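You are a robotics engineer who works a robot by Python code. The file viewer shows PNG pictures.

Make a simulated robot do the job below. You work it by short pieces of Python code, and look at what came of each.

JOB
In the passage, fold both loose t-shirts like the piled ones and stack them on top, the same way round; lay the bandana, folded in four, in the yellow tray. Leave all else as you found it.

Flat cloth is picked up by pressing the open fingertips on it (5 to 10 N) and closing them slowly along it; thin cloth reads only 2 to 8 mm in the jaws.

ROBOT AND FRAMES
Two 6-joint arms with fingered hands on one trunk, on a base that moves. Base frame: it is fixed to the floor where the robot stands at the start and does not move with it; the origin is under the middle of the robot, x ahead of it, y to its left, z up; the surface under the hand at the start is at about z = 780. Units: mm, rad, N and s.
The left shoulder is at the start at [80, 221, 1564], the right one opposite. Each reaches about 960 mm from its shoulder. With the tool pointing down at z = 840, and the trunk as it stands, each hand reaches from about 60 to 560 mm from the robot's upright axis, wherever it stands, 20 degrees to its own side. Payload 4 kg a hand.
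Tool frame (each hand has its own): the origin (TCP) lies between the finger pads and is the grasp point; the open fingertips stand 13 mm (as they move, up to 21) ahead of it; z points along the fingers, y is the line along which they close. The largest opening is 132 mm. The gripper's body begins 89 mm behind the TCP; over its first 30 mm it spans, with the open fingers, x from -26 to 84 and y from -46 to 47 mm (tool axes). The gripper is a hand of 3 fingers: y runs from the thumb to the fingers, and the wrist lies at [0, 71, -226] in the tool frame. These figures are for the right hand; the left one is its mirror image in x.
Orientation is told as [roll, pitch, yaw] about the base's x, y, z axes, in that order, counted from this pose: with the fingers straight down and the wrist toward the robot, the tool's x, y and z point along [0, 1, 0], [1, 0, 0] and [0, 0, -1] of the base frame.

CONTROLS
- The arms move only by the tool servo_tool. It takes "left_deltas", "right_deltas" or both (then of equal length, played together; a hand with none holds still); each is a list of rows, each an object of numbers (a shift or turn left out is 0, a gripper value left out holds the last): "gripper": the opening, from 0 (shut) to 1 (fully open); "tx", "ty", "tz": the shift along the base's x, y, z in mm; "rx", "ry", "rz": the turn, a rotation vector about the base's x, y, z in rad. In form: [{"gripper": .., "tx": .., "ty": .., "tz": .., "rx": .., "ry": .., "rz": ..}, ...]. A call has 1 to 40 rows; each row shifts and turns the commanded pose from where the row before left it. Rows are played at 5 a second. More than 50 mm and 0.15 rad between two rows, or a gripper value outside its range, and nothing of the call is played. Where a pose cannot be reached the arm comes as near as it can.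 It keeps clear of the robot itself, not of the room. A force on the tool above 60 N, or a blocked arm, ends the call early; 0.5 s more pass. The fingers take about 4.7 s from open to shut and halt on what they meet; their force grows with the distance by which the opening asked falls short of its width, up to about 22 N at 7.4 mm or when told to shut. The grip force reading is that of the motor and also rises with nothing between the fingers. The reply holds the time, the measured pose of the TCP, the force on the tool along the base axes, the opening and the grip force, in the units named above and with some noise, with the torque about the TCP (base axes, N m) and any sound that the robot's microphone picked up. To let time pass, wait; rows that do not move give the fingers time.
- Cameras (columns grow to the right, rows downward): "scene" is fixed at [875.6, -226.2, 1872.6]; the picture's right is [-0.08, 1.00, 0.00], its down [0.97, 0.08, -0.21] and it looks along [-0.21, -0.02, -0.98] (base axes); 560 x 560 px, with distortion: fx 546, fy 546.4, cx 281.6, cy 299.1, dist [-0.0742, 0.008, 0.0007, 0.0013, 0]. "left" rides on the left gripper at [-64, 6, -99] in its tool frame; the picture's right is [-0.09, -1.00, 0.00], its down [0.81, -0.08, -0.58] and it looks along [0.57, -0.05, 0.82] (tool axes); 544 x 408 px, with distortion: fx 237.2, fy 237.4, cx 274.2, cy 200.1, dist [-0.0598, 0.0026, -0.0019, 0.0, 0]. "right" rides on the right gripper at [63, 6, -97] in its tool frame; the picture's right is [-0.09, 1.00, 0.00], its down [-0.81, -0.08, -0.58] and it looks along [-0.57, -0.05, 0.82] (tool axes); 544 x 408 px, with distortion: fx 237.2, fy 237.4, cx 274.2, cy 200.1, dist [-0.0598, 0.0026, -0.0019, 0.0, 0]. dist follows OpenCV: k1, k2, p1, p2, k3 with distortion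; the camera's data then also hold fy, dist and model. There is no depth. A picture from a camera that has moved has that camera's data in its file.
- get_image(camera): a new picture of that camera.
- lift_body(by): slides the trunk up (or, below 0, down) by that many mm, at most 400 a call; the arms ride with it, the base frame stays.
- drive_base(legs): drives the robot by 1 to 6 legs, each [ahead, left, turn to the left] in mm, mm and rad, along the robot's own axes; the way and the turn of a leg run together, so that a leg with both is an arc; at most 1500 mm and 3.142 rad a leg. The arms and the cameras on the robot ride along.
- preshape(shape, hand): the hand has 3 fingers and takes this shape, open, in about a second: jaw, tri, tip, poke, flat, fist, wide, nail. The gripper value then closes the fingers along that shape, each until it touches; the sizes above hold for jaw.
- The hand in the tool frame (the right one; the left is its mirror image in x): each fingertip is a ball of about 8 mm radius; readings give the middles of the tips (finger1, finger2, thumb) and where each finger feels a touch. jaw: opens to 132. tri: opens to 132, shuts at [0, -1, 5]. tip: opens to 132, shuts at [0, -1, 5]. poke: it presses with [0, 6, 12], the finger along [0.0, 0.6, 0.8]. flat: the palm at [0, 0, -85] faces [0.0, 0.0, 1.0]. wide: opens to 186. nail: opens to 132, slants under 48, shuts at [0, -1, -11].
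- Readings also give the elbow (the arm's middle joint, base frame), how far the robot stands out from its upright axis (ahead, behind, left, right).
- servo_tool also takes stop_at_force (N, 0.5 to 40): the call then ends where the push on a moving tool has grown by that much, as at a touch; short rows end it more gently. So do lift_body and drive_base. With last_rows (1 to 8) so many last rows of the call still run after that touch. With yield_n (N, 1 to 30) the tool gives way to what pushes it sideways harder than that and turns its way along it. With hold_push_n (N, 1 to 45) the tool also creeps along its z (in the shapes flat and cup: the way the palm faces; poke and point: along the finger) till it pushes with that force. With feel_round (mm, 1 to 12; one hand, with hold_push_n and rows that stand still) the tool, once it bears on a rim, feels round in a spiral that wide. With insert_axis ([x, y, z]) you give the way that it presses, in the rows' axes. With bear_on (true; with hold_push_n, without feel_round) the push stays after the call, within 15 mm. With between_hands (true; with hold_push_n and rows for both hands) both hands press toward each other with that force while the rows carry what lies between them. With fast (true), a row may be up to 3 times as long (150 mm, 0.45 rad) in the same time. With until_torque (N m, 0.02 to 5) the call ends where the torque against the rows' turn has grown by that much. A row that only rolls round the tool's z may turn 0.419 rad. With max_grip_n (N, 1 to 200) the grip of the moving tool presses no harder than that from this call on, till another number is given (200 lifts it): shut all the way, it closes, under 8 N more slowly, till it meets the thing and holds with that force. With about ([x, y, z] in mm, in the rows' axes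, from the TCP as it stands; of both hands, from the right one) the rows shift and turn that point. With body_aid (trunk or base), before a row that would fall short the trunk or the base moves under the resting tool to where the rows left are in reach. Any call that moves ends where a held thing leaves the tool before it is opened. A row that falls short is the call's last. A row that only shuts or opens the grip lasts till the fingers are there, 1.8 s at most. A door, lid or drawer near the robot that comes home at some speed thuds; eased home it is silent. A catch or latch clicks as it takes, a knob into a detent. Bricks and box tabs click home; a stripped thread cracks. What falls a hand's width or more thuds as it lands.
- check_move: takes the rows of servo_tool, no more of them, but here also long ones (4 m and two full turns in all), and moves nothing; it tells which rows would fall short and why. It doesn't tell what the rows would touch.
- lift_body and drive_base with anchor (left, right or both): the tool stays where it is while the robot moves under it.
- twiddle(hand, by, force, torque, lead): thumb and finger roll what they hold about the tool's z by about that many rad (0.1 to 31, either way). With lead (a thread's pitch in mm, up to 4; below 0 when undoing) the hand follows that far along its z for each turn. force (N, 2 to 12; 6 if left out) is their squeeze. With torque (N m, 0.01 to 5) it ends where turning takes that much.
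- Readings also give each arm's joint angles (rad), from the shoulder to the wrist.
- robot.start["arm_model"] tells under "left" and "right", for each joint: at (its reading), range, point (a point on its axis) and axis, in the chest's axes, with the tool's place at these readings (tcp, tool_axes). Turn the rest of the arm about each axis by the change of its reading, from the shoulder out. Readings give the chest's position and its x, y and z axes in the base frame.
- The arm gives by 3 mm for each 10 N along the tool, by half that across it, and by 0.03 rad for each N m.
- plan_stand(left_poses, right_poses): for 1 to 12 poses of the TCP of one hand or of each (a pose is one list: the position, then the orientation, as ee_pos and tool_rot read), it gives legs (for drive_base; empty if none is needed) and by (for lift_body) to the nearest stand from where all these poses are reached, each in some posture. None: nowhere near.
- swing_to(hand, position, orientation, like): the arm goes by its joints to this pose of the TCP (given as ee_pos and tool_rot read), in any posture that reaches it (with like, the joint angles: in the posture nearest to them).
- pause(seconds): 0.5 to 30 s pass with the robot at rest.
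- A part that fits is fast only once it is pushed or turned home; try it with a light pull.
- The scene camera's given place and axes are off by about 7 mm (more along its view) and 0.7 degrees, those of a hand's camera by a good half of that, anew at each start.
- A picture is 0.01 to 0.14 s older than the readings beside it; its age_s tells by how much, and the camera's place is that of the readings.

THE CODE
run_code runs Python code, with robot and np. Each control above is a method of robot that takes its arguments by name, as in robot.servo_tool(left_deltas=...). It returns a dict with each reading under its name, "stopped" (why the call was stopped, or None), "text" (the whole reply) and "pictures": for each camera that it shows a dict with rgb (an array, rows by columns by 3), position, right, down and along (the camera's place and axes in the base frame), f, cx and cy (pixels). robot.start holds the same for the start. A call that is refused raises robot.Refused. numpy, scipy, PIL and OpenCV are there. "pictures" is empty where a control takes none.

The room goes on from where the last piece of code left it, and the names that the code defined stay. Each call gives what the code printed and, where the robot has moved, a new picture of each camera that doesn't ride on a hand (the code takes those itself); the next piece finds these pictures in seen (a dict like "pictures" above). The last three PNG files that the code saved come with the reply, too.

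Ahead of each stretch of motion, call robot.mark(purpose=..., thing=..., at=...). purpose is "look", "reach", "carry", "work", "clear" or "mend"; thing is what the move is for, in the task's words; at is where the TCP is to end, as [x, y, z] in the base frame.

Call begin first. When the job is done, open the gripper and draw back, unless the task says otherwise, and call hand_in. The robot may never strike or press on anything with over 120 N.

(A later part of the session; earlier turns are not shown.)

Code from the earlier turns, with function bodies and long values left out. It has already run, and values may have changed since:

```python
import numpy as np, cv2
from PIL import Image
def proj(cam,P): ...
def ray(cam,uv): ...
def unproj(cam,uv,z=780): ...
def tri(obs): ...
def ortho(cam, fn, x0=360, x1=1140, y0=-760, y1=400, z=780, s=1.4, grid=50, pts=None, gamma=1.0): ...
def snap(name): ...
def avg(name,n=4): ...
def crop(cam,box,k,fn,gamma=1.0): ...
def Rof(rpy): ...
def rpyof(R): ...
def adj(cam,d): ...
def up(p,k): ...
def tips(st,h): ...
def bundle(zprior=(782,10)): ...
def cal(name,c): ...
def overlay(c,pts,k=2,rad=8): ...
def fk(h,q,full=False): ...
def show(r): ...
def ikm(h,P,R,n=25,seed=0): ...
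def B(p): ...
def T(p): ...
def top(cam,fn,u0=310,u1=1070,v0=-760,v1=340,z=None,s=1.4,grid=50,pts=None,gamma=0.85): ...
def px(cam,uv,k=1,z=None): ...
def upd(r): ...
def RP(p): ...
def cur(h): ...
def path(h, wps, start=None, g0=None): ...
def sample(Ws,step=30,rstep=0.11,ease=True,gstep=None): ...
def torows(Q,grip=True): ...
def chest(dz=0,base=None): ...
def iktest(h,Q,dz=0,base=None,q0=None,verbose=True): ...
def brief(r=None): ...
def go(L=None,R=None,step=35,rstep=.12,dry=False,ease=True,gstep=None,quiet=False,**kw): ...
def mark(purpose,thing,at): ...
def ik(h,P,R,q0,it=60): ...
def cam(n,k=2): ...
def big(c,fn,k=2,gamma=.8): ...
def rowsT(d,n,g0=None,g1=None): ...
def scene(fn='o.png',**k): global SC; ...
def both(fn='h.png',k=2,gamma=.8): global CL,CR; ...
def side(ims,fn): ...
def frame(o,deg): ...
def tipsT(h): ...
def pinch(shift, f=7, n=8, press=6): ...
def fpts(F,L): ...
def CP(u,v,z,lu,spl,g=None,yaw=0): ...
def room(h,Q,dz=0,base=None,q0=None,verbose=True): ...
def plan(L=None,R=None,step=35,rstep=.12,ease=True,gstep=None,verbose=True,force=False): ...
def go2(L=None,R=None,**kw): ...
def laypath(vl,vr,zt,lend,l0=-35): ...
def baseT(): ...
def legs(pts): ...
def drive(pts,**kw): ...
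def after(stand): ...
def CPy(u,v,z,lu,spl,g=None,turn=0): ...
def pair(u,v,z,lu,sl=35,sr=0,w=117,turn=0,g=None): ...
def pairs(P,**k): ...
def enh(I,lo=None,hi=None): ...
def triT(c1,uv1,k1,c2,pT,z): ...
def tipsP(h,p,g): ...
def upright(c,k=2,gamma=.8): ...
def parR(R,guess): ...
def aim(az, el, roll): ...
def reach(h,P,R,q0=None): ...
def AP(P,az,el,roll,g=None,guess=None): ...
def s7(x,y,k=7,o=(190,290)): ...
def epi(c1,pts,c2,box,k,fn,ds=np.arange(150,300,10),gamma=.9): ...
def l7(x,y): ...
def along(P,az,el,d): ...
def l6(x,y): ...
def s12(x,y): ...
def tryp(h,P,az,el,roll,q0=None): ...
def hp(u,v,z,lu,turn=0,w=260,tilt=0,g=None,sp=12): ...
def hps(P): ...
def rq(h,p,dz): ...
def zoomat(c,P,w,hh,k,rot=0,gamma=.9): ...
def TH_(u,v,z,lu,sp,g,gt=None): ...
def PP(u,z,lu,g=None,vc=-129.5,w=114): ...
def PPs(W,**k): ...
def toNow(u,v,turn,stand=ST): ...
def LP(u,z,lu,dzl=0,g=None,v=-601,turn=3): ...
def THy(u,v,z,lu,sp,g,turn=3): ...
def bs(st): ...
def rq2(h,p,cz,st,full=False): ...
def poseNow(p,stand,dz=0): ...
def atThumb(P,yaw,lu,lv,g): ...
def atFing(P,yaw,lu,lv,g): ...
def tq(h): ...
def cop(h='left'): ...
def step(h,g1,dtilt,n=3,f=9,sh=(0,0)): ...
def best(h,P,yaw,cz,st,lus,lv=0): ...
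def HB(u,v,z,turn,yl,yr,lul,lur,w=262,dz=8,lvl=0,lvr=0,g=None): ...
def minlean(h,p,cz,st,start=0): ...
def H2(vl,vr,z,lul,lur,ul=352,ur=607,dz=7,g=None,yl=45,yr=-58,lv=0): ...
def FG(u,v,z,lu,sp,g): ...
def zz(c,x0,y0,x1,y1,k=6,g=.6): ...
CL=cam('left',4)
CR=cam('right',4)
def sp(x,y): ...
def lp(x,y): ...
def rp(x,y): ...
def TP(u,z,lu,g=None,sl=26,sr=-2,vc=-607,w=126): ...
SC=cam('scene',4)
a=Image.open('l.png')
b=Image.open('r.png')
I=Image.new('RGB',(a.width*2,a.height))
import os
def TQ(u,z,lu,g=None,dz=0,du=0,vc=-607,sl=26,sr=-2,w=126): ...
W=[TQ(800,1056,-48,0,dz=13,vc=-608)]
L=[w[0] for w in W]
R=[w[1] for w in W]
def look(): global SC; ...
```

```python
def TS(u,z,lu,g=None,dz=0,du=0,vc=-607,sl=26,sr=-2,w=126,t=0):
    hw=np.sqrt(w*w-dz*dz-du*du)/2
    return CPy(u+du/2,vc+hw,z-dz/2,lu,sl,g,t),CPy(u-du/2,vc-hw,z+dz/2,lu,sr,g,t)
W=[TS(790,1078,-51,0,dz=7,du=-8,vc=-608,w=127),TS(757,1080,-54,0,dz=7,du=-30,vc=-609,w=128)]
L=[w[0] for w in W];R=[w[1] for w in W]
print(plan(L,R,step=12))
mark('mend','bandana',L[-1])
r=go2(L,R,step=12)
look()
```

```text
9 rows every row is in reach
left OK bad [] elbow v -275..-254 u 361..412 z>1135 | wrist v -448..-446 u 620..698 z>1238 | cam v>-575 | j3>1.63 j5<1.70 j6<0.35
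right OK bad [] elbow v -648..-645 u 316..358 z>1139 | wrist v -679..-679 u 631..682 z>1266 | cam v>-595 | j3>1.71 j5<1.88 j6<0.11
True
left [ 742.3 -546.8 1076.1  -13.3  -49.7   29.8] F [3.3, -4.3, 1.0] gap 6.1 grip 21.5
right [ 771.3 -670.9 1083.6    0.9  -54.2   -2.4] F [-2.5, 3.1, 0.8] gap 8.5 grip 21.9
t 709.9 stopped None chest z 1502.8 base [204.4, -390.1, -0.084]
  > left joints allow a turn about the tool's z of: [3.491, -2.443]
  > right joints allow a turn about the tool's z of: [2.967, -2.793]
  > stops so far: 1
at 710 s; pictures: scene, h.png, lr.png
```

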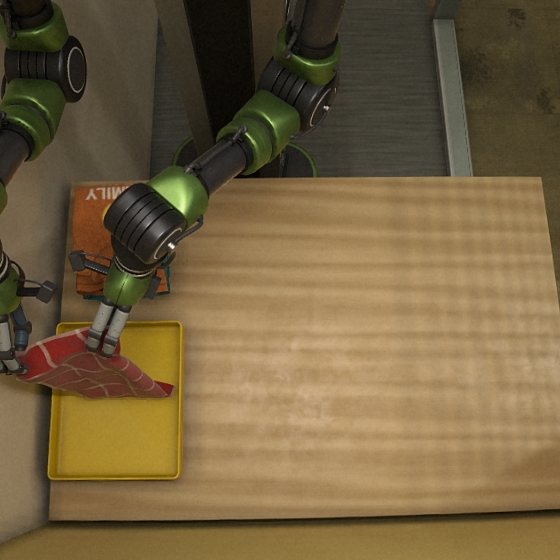

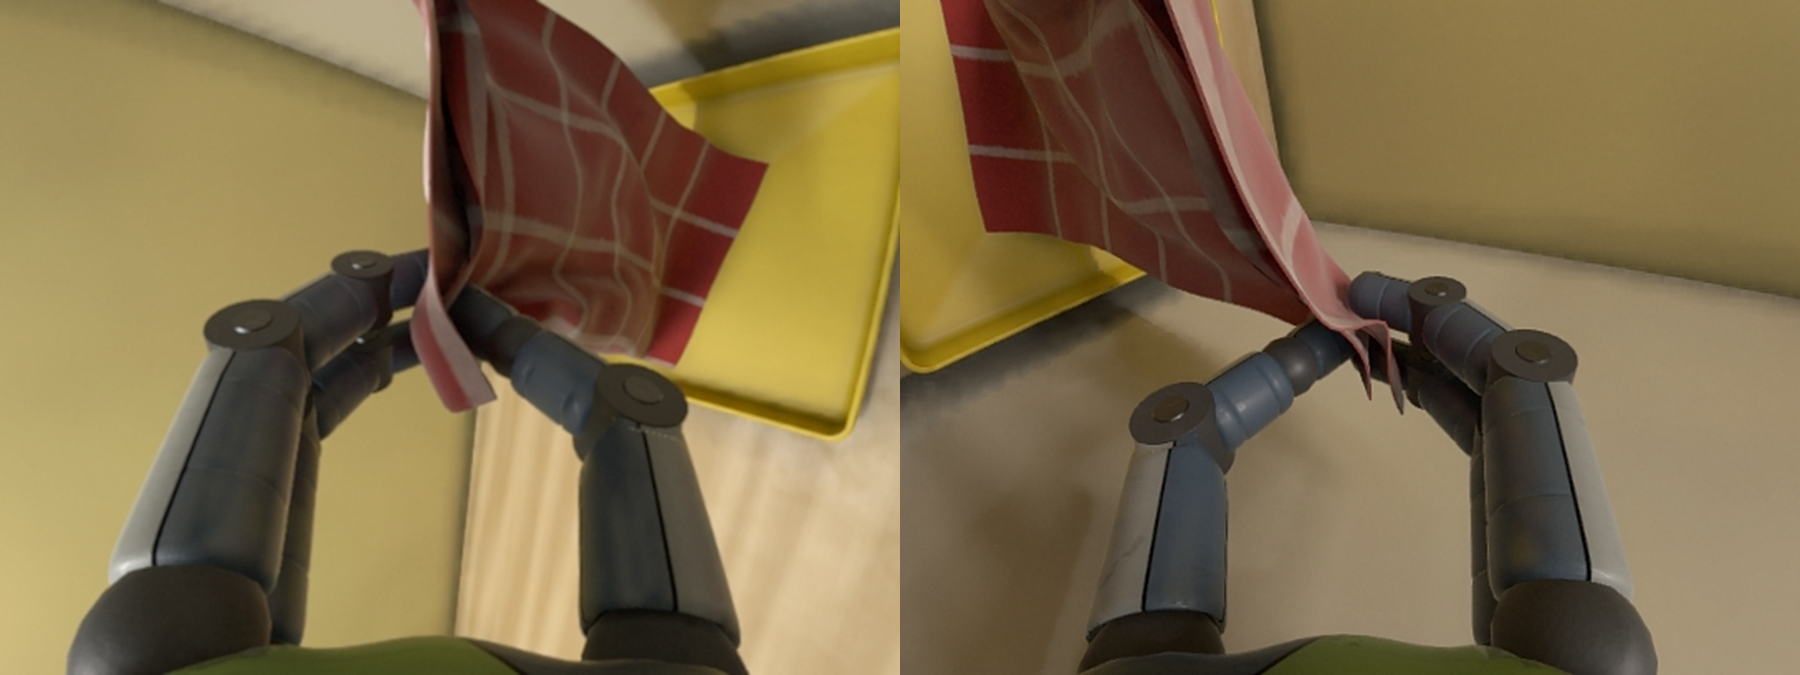

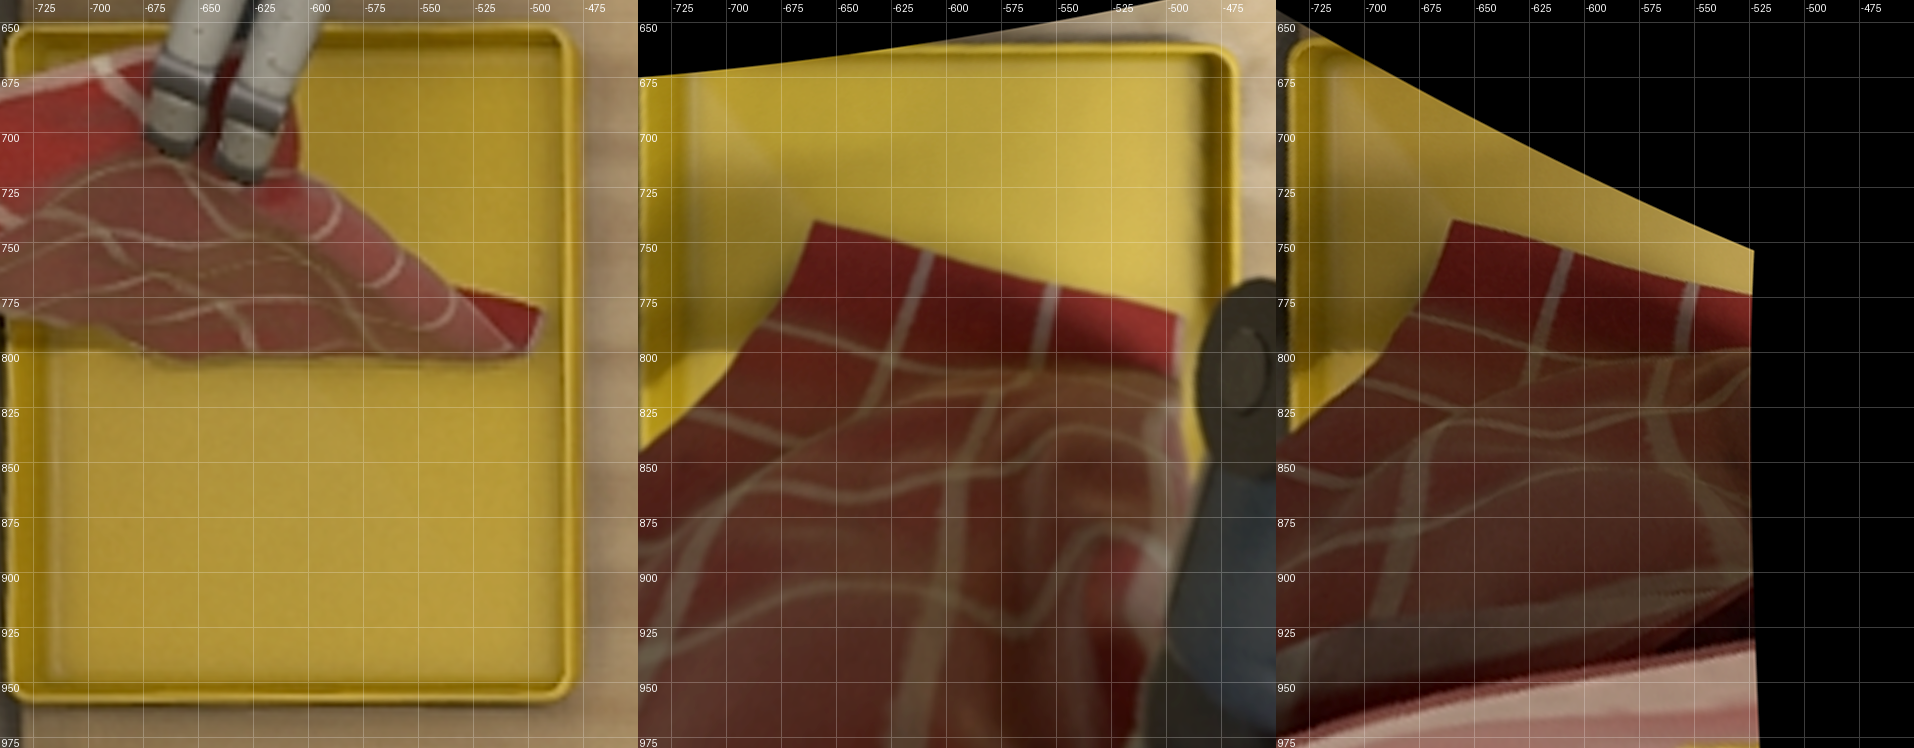

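```python
W=[TS(745,1112,-58,0,dz=7,du=-28,vc=-609,w=128),TS(700,1116,-61,0,dz=7,du=-24,vc=-609,w=128)]
L=[w[0] for w in W];R=[w[1] for w in W]
print(plan(L,R,step=14))
mark('mend','bandana',L[-1])
r=go2(L,R,step=14,quiet=True)
r=upd(robot.pause(seconds=.8));brief(r)
look()
```

```text
8 rows every row is in reach
left OK bad [] elbow v -255..-231 u 320..361 z>1127 | wrist v -448..-447 u 545..620 z>1253 | cam v>-575 | j3>1.88 j5<1.70 j6<0.42
right OK bad [] elbow v -645..-639 u 250..315 z>1126 | wrist v -680..-679 u 549..630 z>1273 | cam v>-595 | j3>1.90 j5<1.86 j6<0.13
True
left [ 688.1 -546.4 1113.3  -15.6  -56.2   31.6] F [4.0, -4.4, 2.2] gap 6.1 grip 22.0
right [ 712.  -671.5 1120.     0.7  -61.    -1.9] F [-2.0, 3.9, 0.8] gap 8.5 grip 22.1
t 713.5 stopped None chest z 1502.8 base [204.4, -390.1, -0.084]
  > left_mean force: [4.11, -4.38, 2.12]
  > right_mean force: [-2.12, 3.83, 0.91]
  > stops so far: 1
at 714 s; pictures: scene, h.png, lr.png
```

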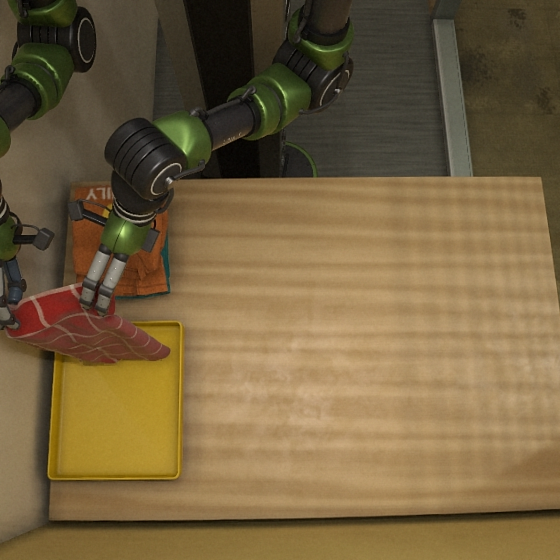

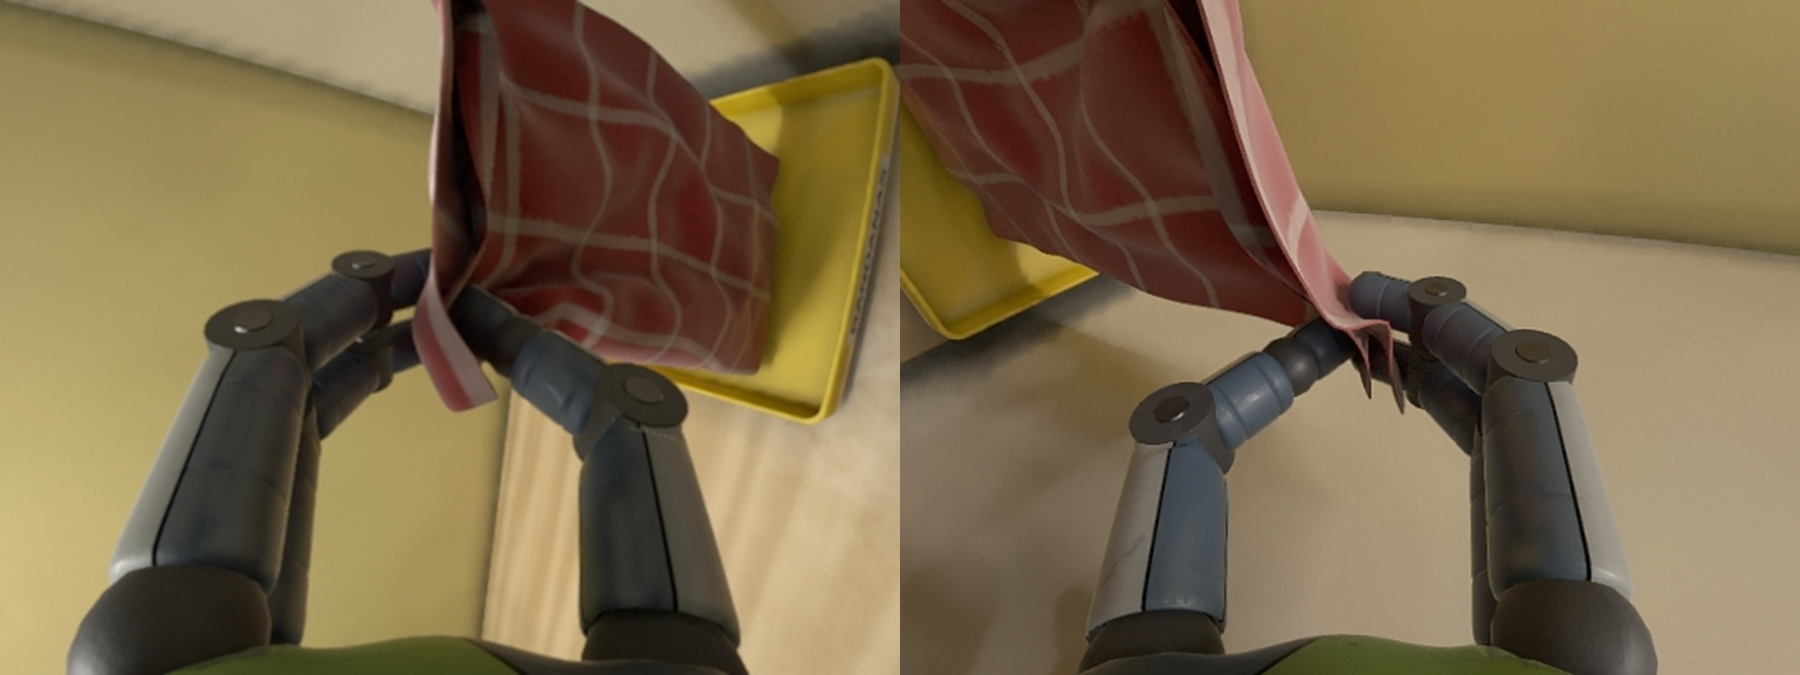

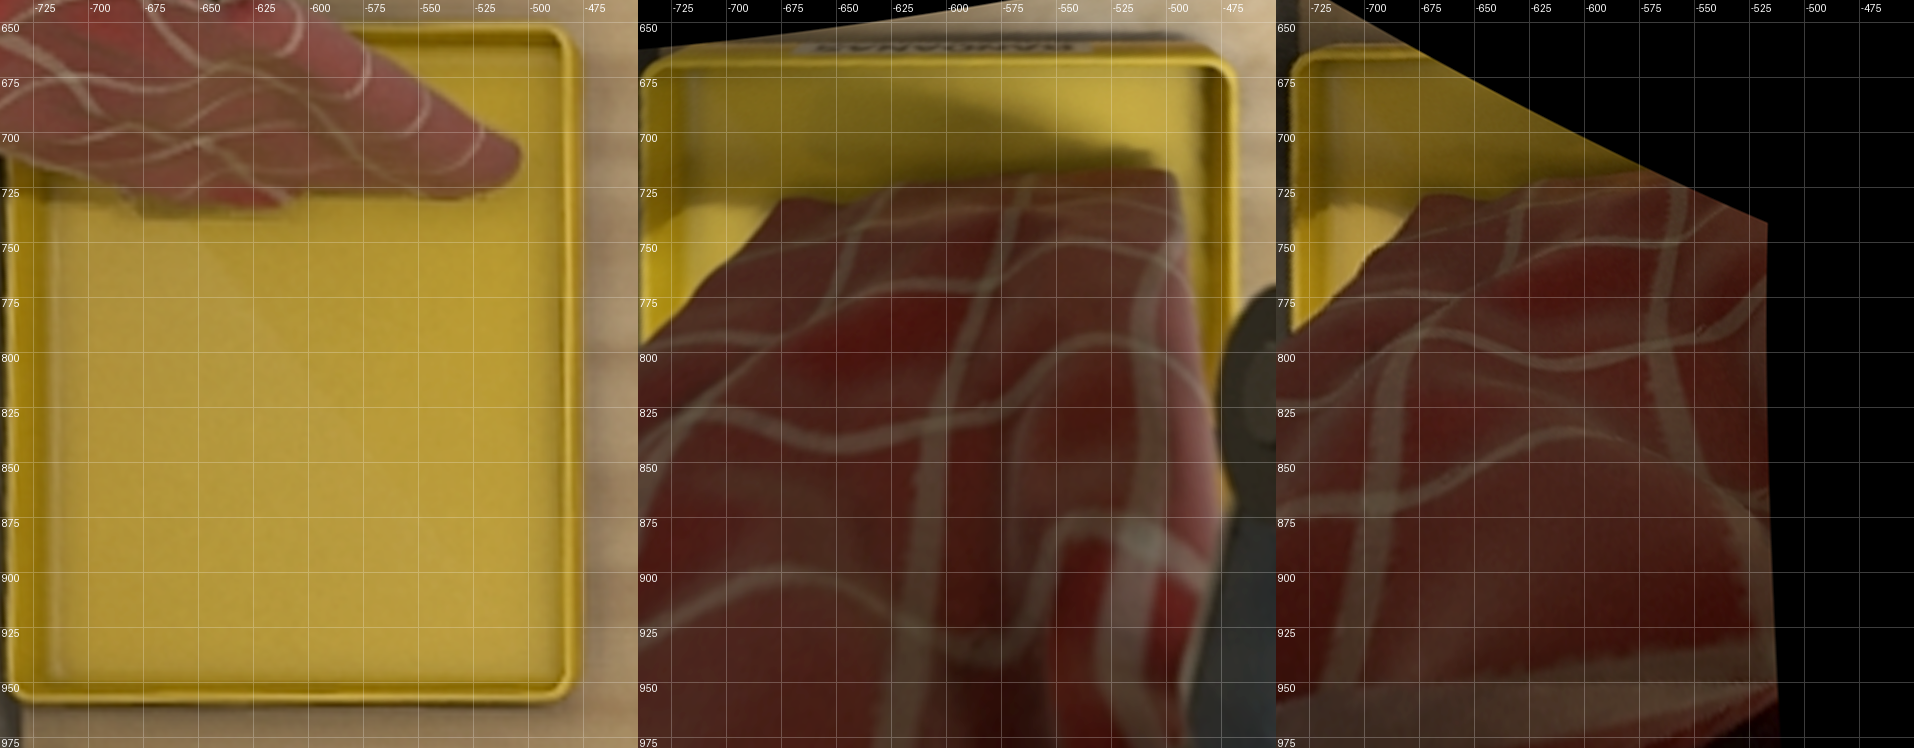

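```python
W=[TS(722,1098,-58,0,dz=7,du=-24,vc=-609,w=128),TS(768,1083,-54,0,dz=7,du=-21,vc=-609,w=128),TS(815,1040,-48,0,dz=7,du=-16,vc=-608,w=127),TS(858,992,-43,0,dz=6,du=-11,vc=-607,w=127)]
L=[w[0] for w in W];R=[w[1] for w in W]
print(plan(L,R,step=16))
mark('work','bandana',L[-1])
r=go2(L,R,step=16)
look()
```

```text
16 rows every row is in reach
left OK bad [] elbow v -288..-231 u 320..460 z>1127 | wrist v -447..-445 u 545..766 z>1186 | cam v>-574 | j3>1.26 j5<1.67 j6<0.42
right OK bad [] elbow v -651..-639 u 250..419 z>1126 | wrist v -680..-678 u 549..761 z>1208 | cam v>-596 | j3>1.25 j5<1.84 j6<0.12
True
left [ 852.2 -543.8  988.5  -10.5  -39.8   28.4] F [1.8, -3.8, 2.3] gap 6.1 grip 22.0
right [ 863.5 -670.1  994.8    1.2  -43.2   -2.5] F [-1.3, 1.8, 1.1] gap 8.5 grip 21.5
t 717.7 stopped None chest z 1502.8 base [204.4, -390.1, -0.084]
  > left joints allow a turn about the tool's z of: [3.316, -2.618]
  > right joints allow a turn about the tool's z of: [2.967, -2.793]
  > stops so far: 1
at 718 s; pictures: scene, h.png, lr.png
```

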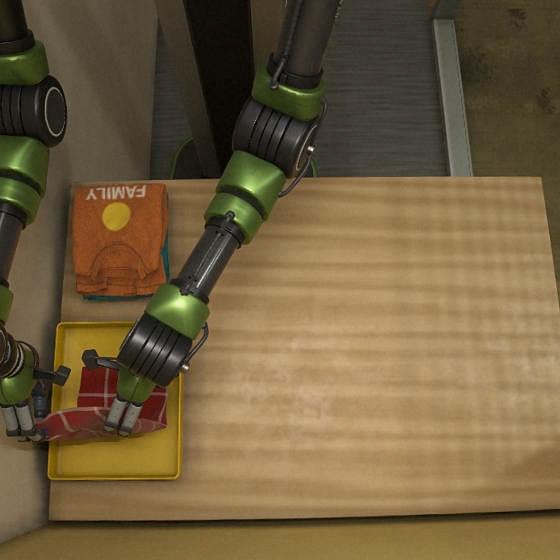

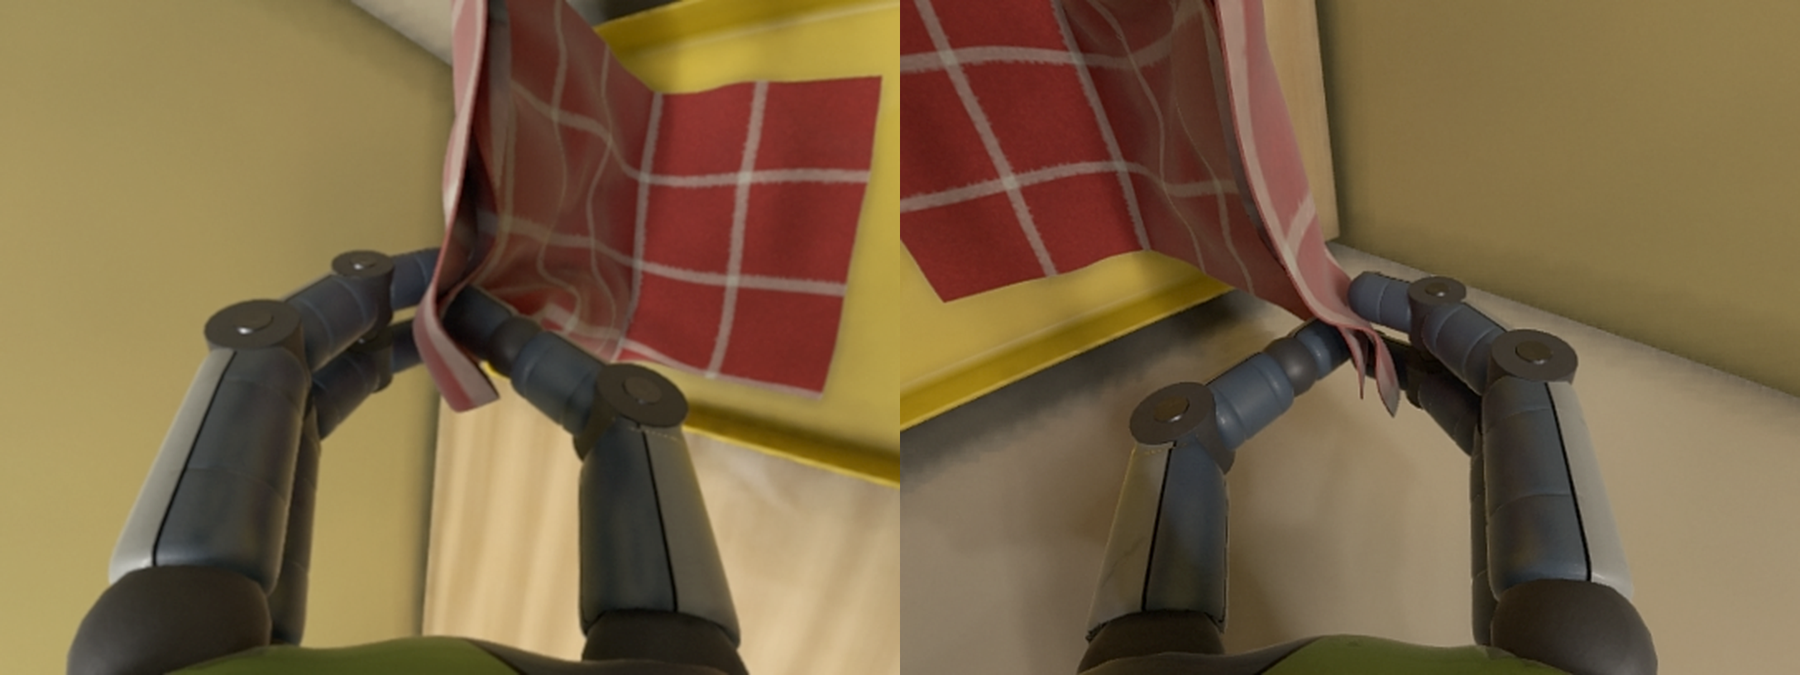

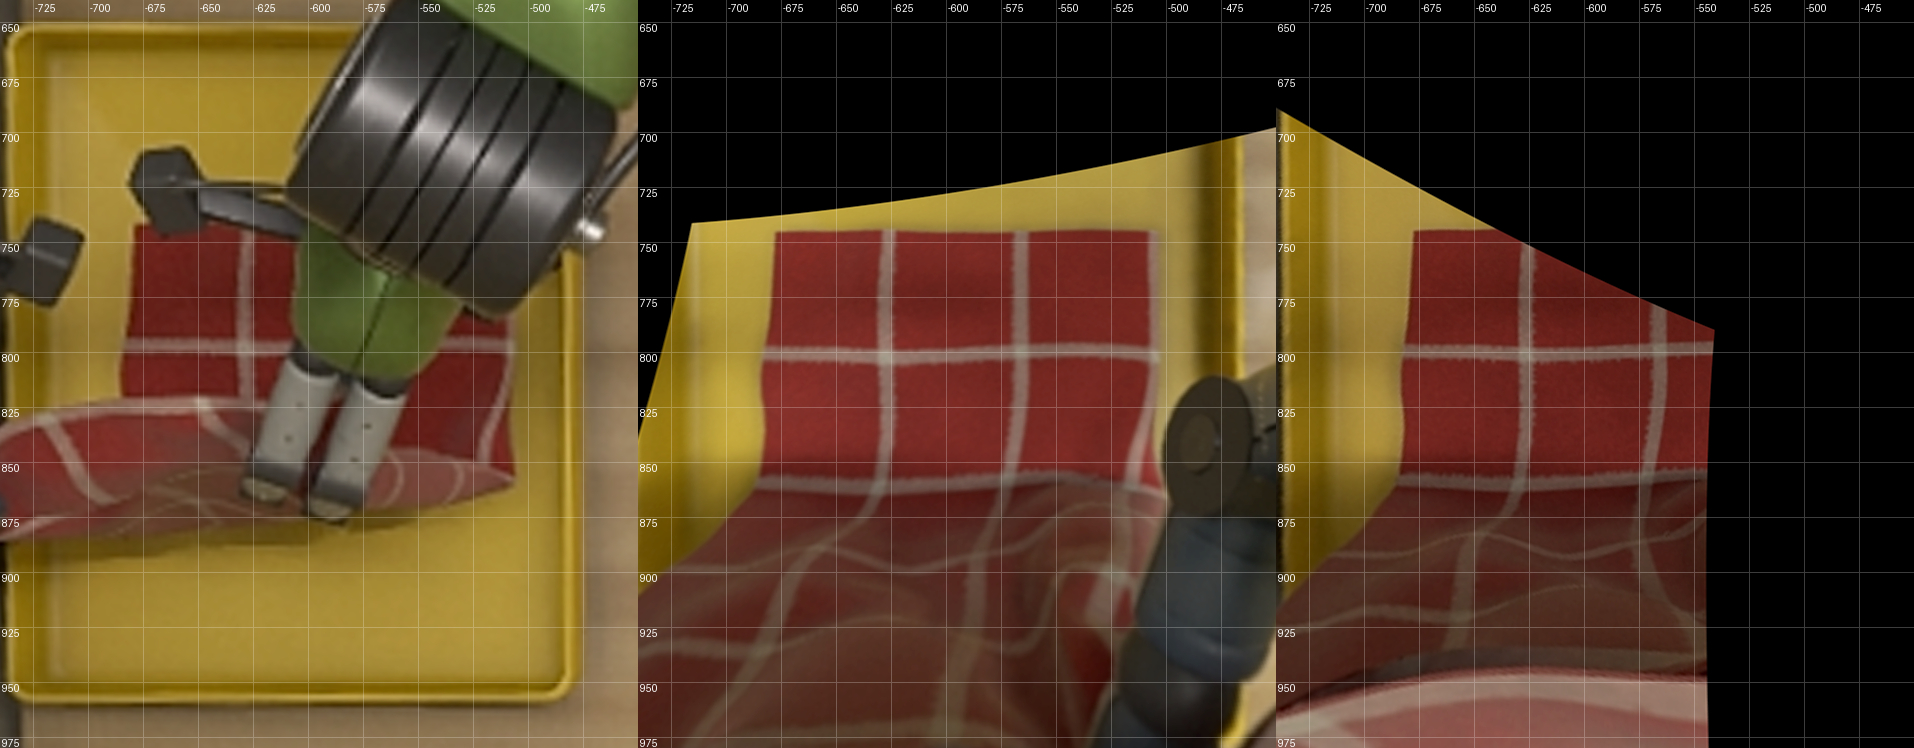

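```python
W=[TS(890,957,-40,0,dz=5,du=-6,vc=-605,w=127),TS(903,930,-39,0,dz=4,du=-2,vc=-603,w=127),TS(872,907,-37,0,dz=3,du=2,vc=-602,w=127),TS(828,872,-34,0,dz=2,du=5,vc=-601,w=127)]
L=[w[0] for w in W];R=[w[1] for w in W]
print(plan(L,R,step=14))
mark('work','bandana',L[-1])
r=go2(L,R,step=14)
look()
```

```text
15 rows every row is in reach
left OK bad [] elbow v -307..-288 u 459..530 z>1177 | wrist v -445..-439 u 765..829 z>1079 | cam v>-572 | j3>0.69 j5<1.54 j6<0.19
right OK bad [] elbow v -652..-649 u 418..487 z>1186 | wrist v -679..-672 u 758..817 z>1099 | cam v>-594 | j3>0.68 j5<1.69 j6<0.11
True
left [ 830.7 -537.5  870.7   -8.   -31.5   27.7] F [2.0, -3.5, 1.4] gap 6.1 grip 22.4
right [ 825.8 -664.9  873.1    0.5  -33.8   -2.1] F [-0.5, 1.6, 0.9] gap 8.2 grip 22.0
t 721.1 stopped None chest z 1502.8 base [204.4, -390.1, -0.084]
  > left joints allow a turn about the tool's z of: [3.142, -2.618]
  > right joints allow a turn about the tool's z of: [3.142, -2.793]
  > stops so far: 1
at 721 s; pictures: scene, h.png, lr.png
```

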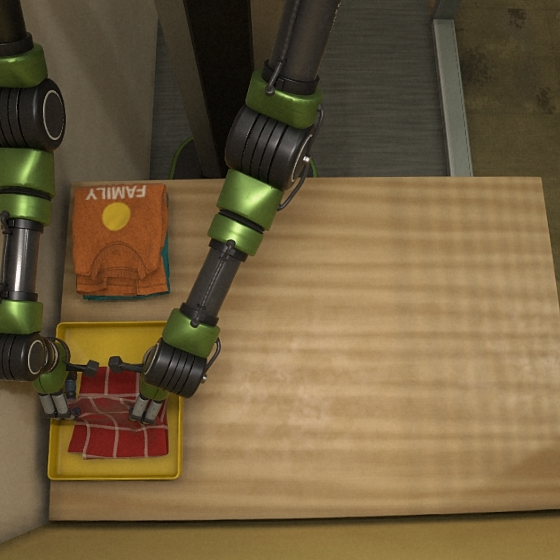

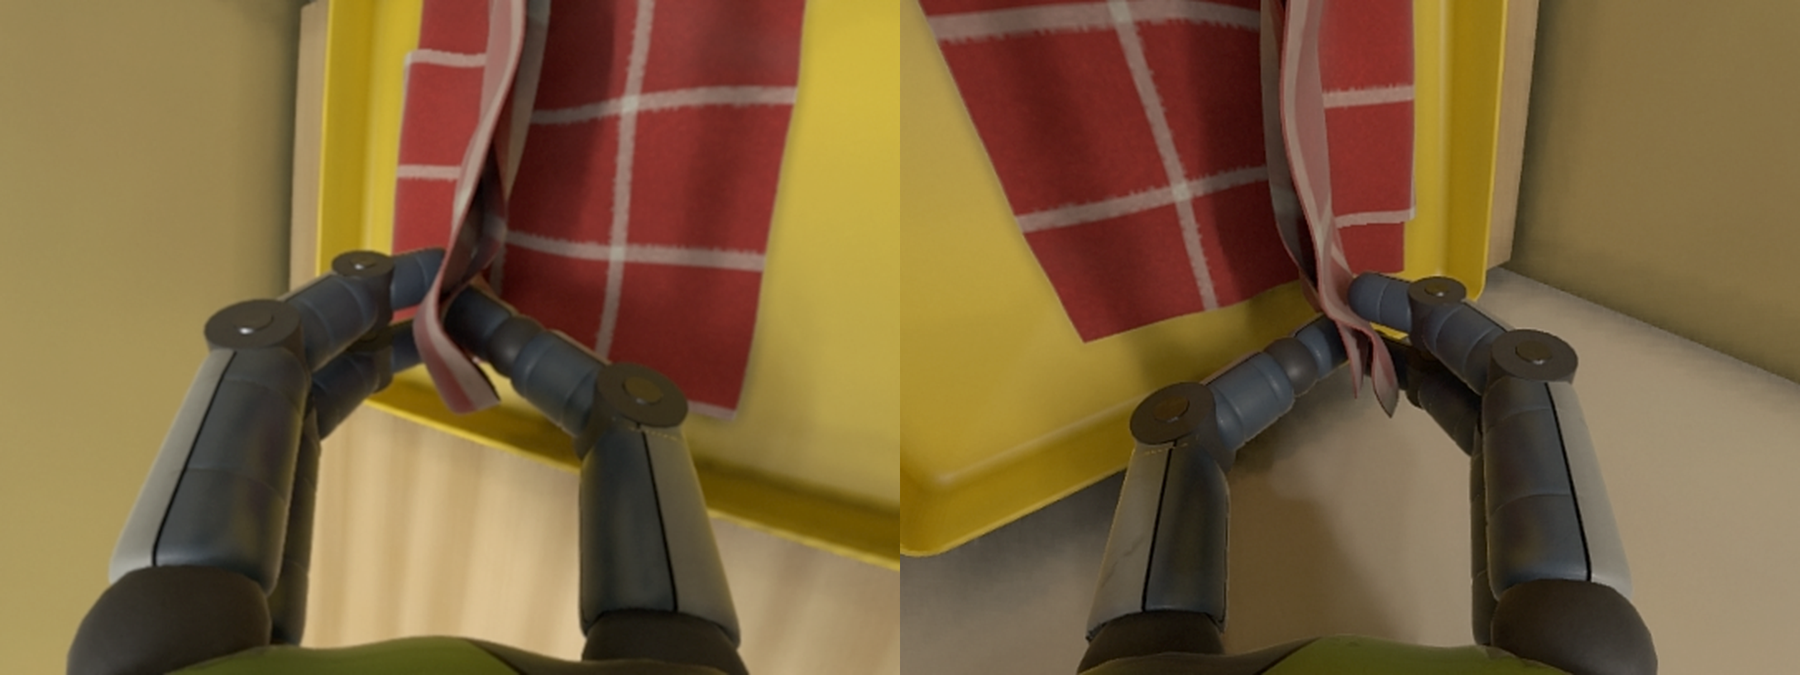

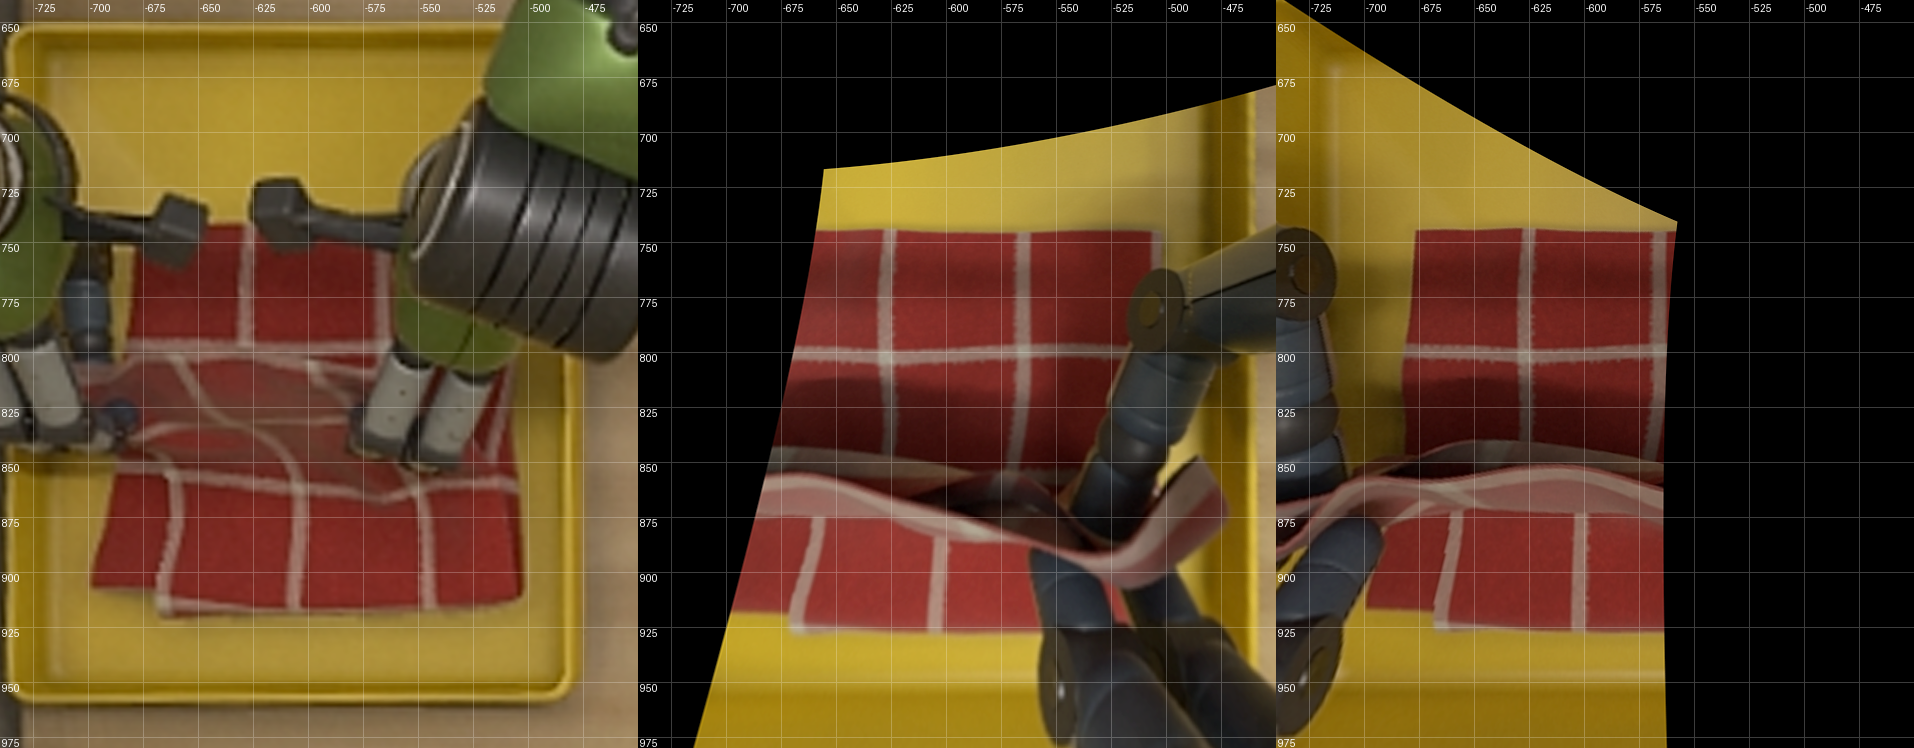

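```python
W=[TS(803,840,-32,0,dz=1,du=6,vc=-600,w=127),TS(787,808,-30,0,dz=0,du=6,vc=-599,w=127)]
L=[w[0] for w in W];R=[w[1] for w in W]
print(plan(L,R,step=11))
mark('work','bandana',L[-1])
r=go2(L,R,step=11)
print(tipsT('left').round(1),tipsT('right').round(1))
look()
```

```text
10 rows every row is in reach
left OK bad [] elbow v -303..-295 u 479..490 z>1191 | wrist v -438..-437 u 750..776 z>1019 | cam v>-565 | j3>0.58 j5<1.34 j6<0.09
right OK bad [] elbow v -649..-648 u 417..429 z>1185 | wrist v -673..-670 u 732..759 z>1039 | cam v>-588 | j3>0.72 j5<1.52 j6<0.09
True
left [ 790.1 -535.5  808.3   -7.1  -27.9   26.8] F [1.7, -2.7, 1.8] gap 6.1 grip 21.8
right [ 783.6 -662.1  808.2    0.5  -30.1   -1.7] F [-0.4, 1.0, 0.6] gap 8.2 grip 21.8
t 723.6 stopped None chest z 1502.8 base [204.4, -390.1, -0.084]
  > left joints allow a turn about the tool's z of: [3.142, -2.618]
  > right joints allow a turn about the tool's z of: [3.142, -2.793]
  > stops so far: 1
[[ 793.8 -548.3  813. ]
 [ 799.8 -525.6  804.5]
 [ 786.7 -535.8  804.5]] [[ 791.7 -650.4  810. ]
 [ 790.8 -673.3  808.2]
 [ 780.4 -661.9  806.2]]
at 724 s; pictures: scene, h.png, lr.png
```

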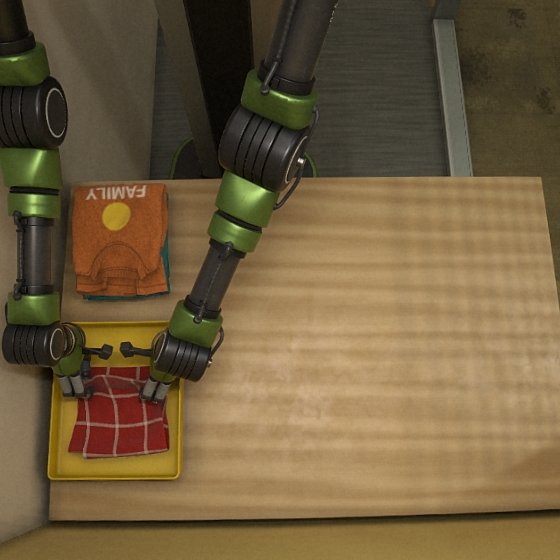

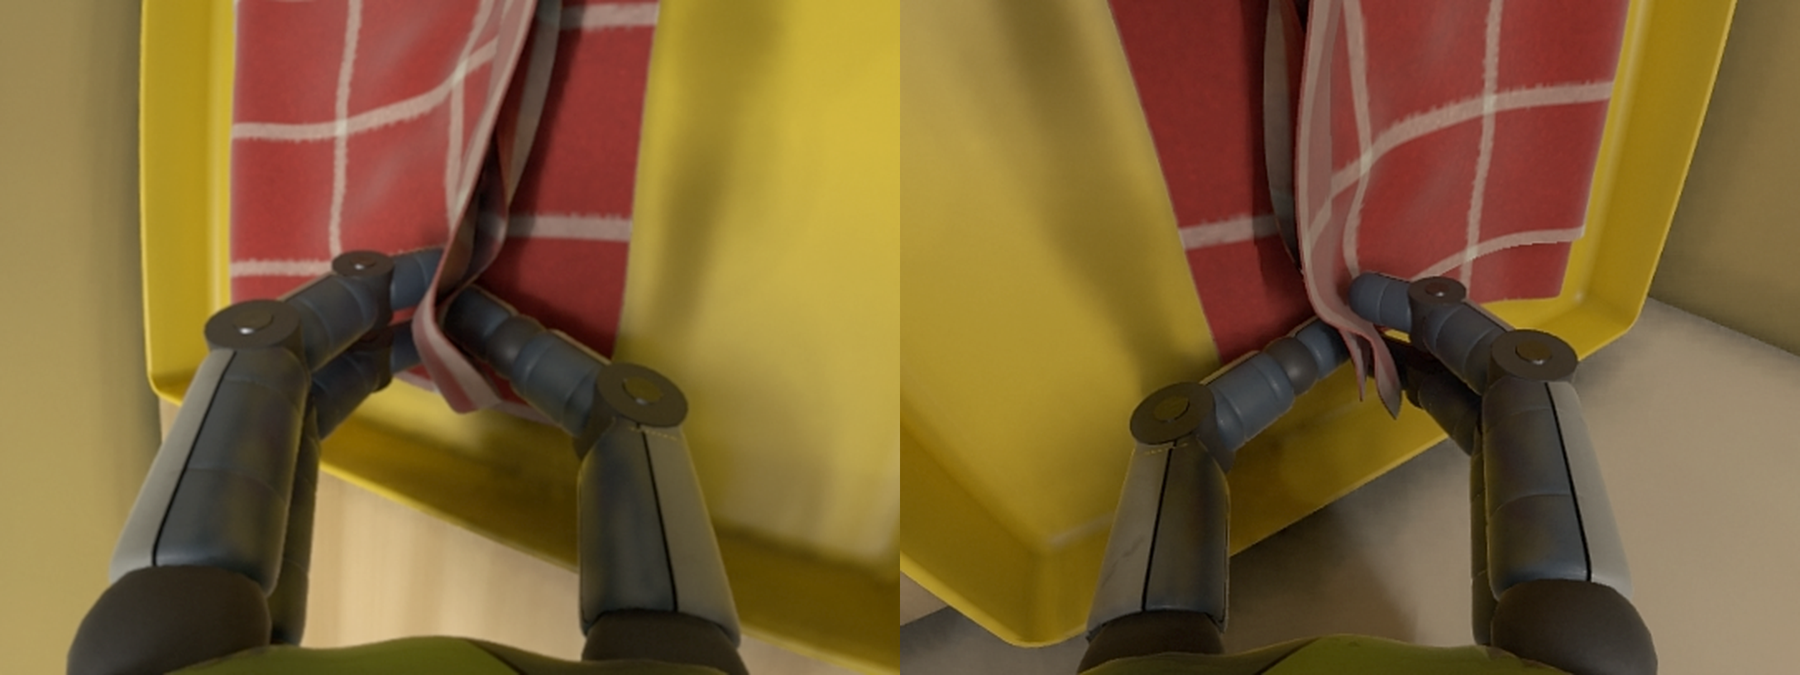

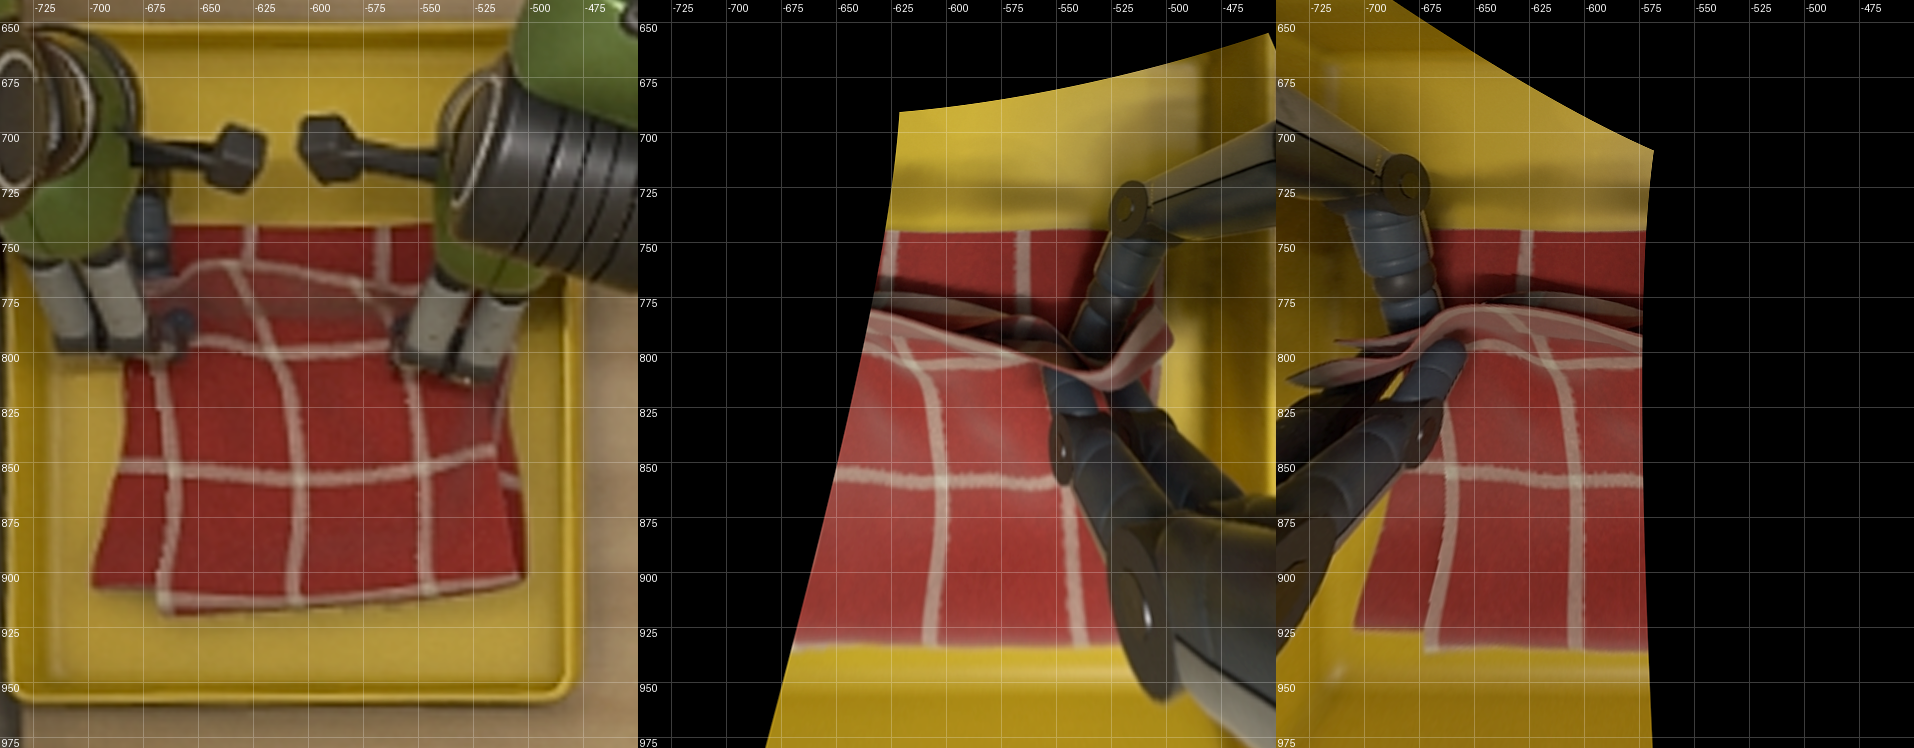

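```python
W=[TS(785,812,-29,17,du=6,vc=-599,w=127),TS(770,818,-26,27,du=5,vc=-599,w=127),TS(750,829,-23,29,du=4,vc=-599,w=127),TS(740,862,-24,29,du=2,vc=-599,w=127)]
L=[w[0] for w in W];R=[w[1] for w in W]
print(plan(L,R,step=9,gstep=4.5))
mark('clear','bandana',L[-1])
r=go2(L,R,step=9,gstep=4.5)
look()
```

```text
15 rows every row is in reach
left OK bad [] elbow v -303..-277 u 430..489 z>1161 | wrist v -438..-437 u 723..752 z>1020 | cam v>-564 | j3>0.58 j5<1.56 j6<0.22
right OK bad [] elbow v -649..-646 u 375..424 z>1161 | wrist v -670..-668 u 712..735 z>1039 | cam v>-586 | j3>0.73 j5<1.77 j6<0.09
True
left [ 740.7 -535.2  862.    -5.6  -22.2   26.7] F [0.8, -2.2, 1.1] gap 27.9 grip 0.1
right [ 738.9 -663.2  861.6    0.5  -24.    -2.5] F [-0.4, 1.0, -0.1] gap 28.6 grip 0.1
t 727.1 stopped None chest z 1502.8 base [204.4, -390.1, -0.084]
  > left joints allow a turn about the tool's z of: [3.316, -2.618]
  > right joints allow a turn about the tool's z of: [2.967, -2.793]
  > stops so far: 1
at 727 s; pictures: scene, h.png, lr.png
```

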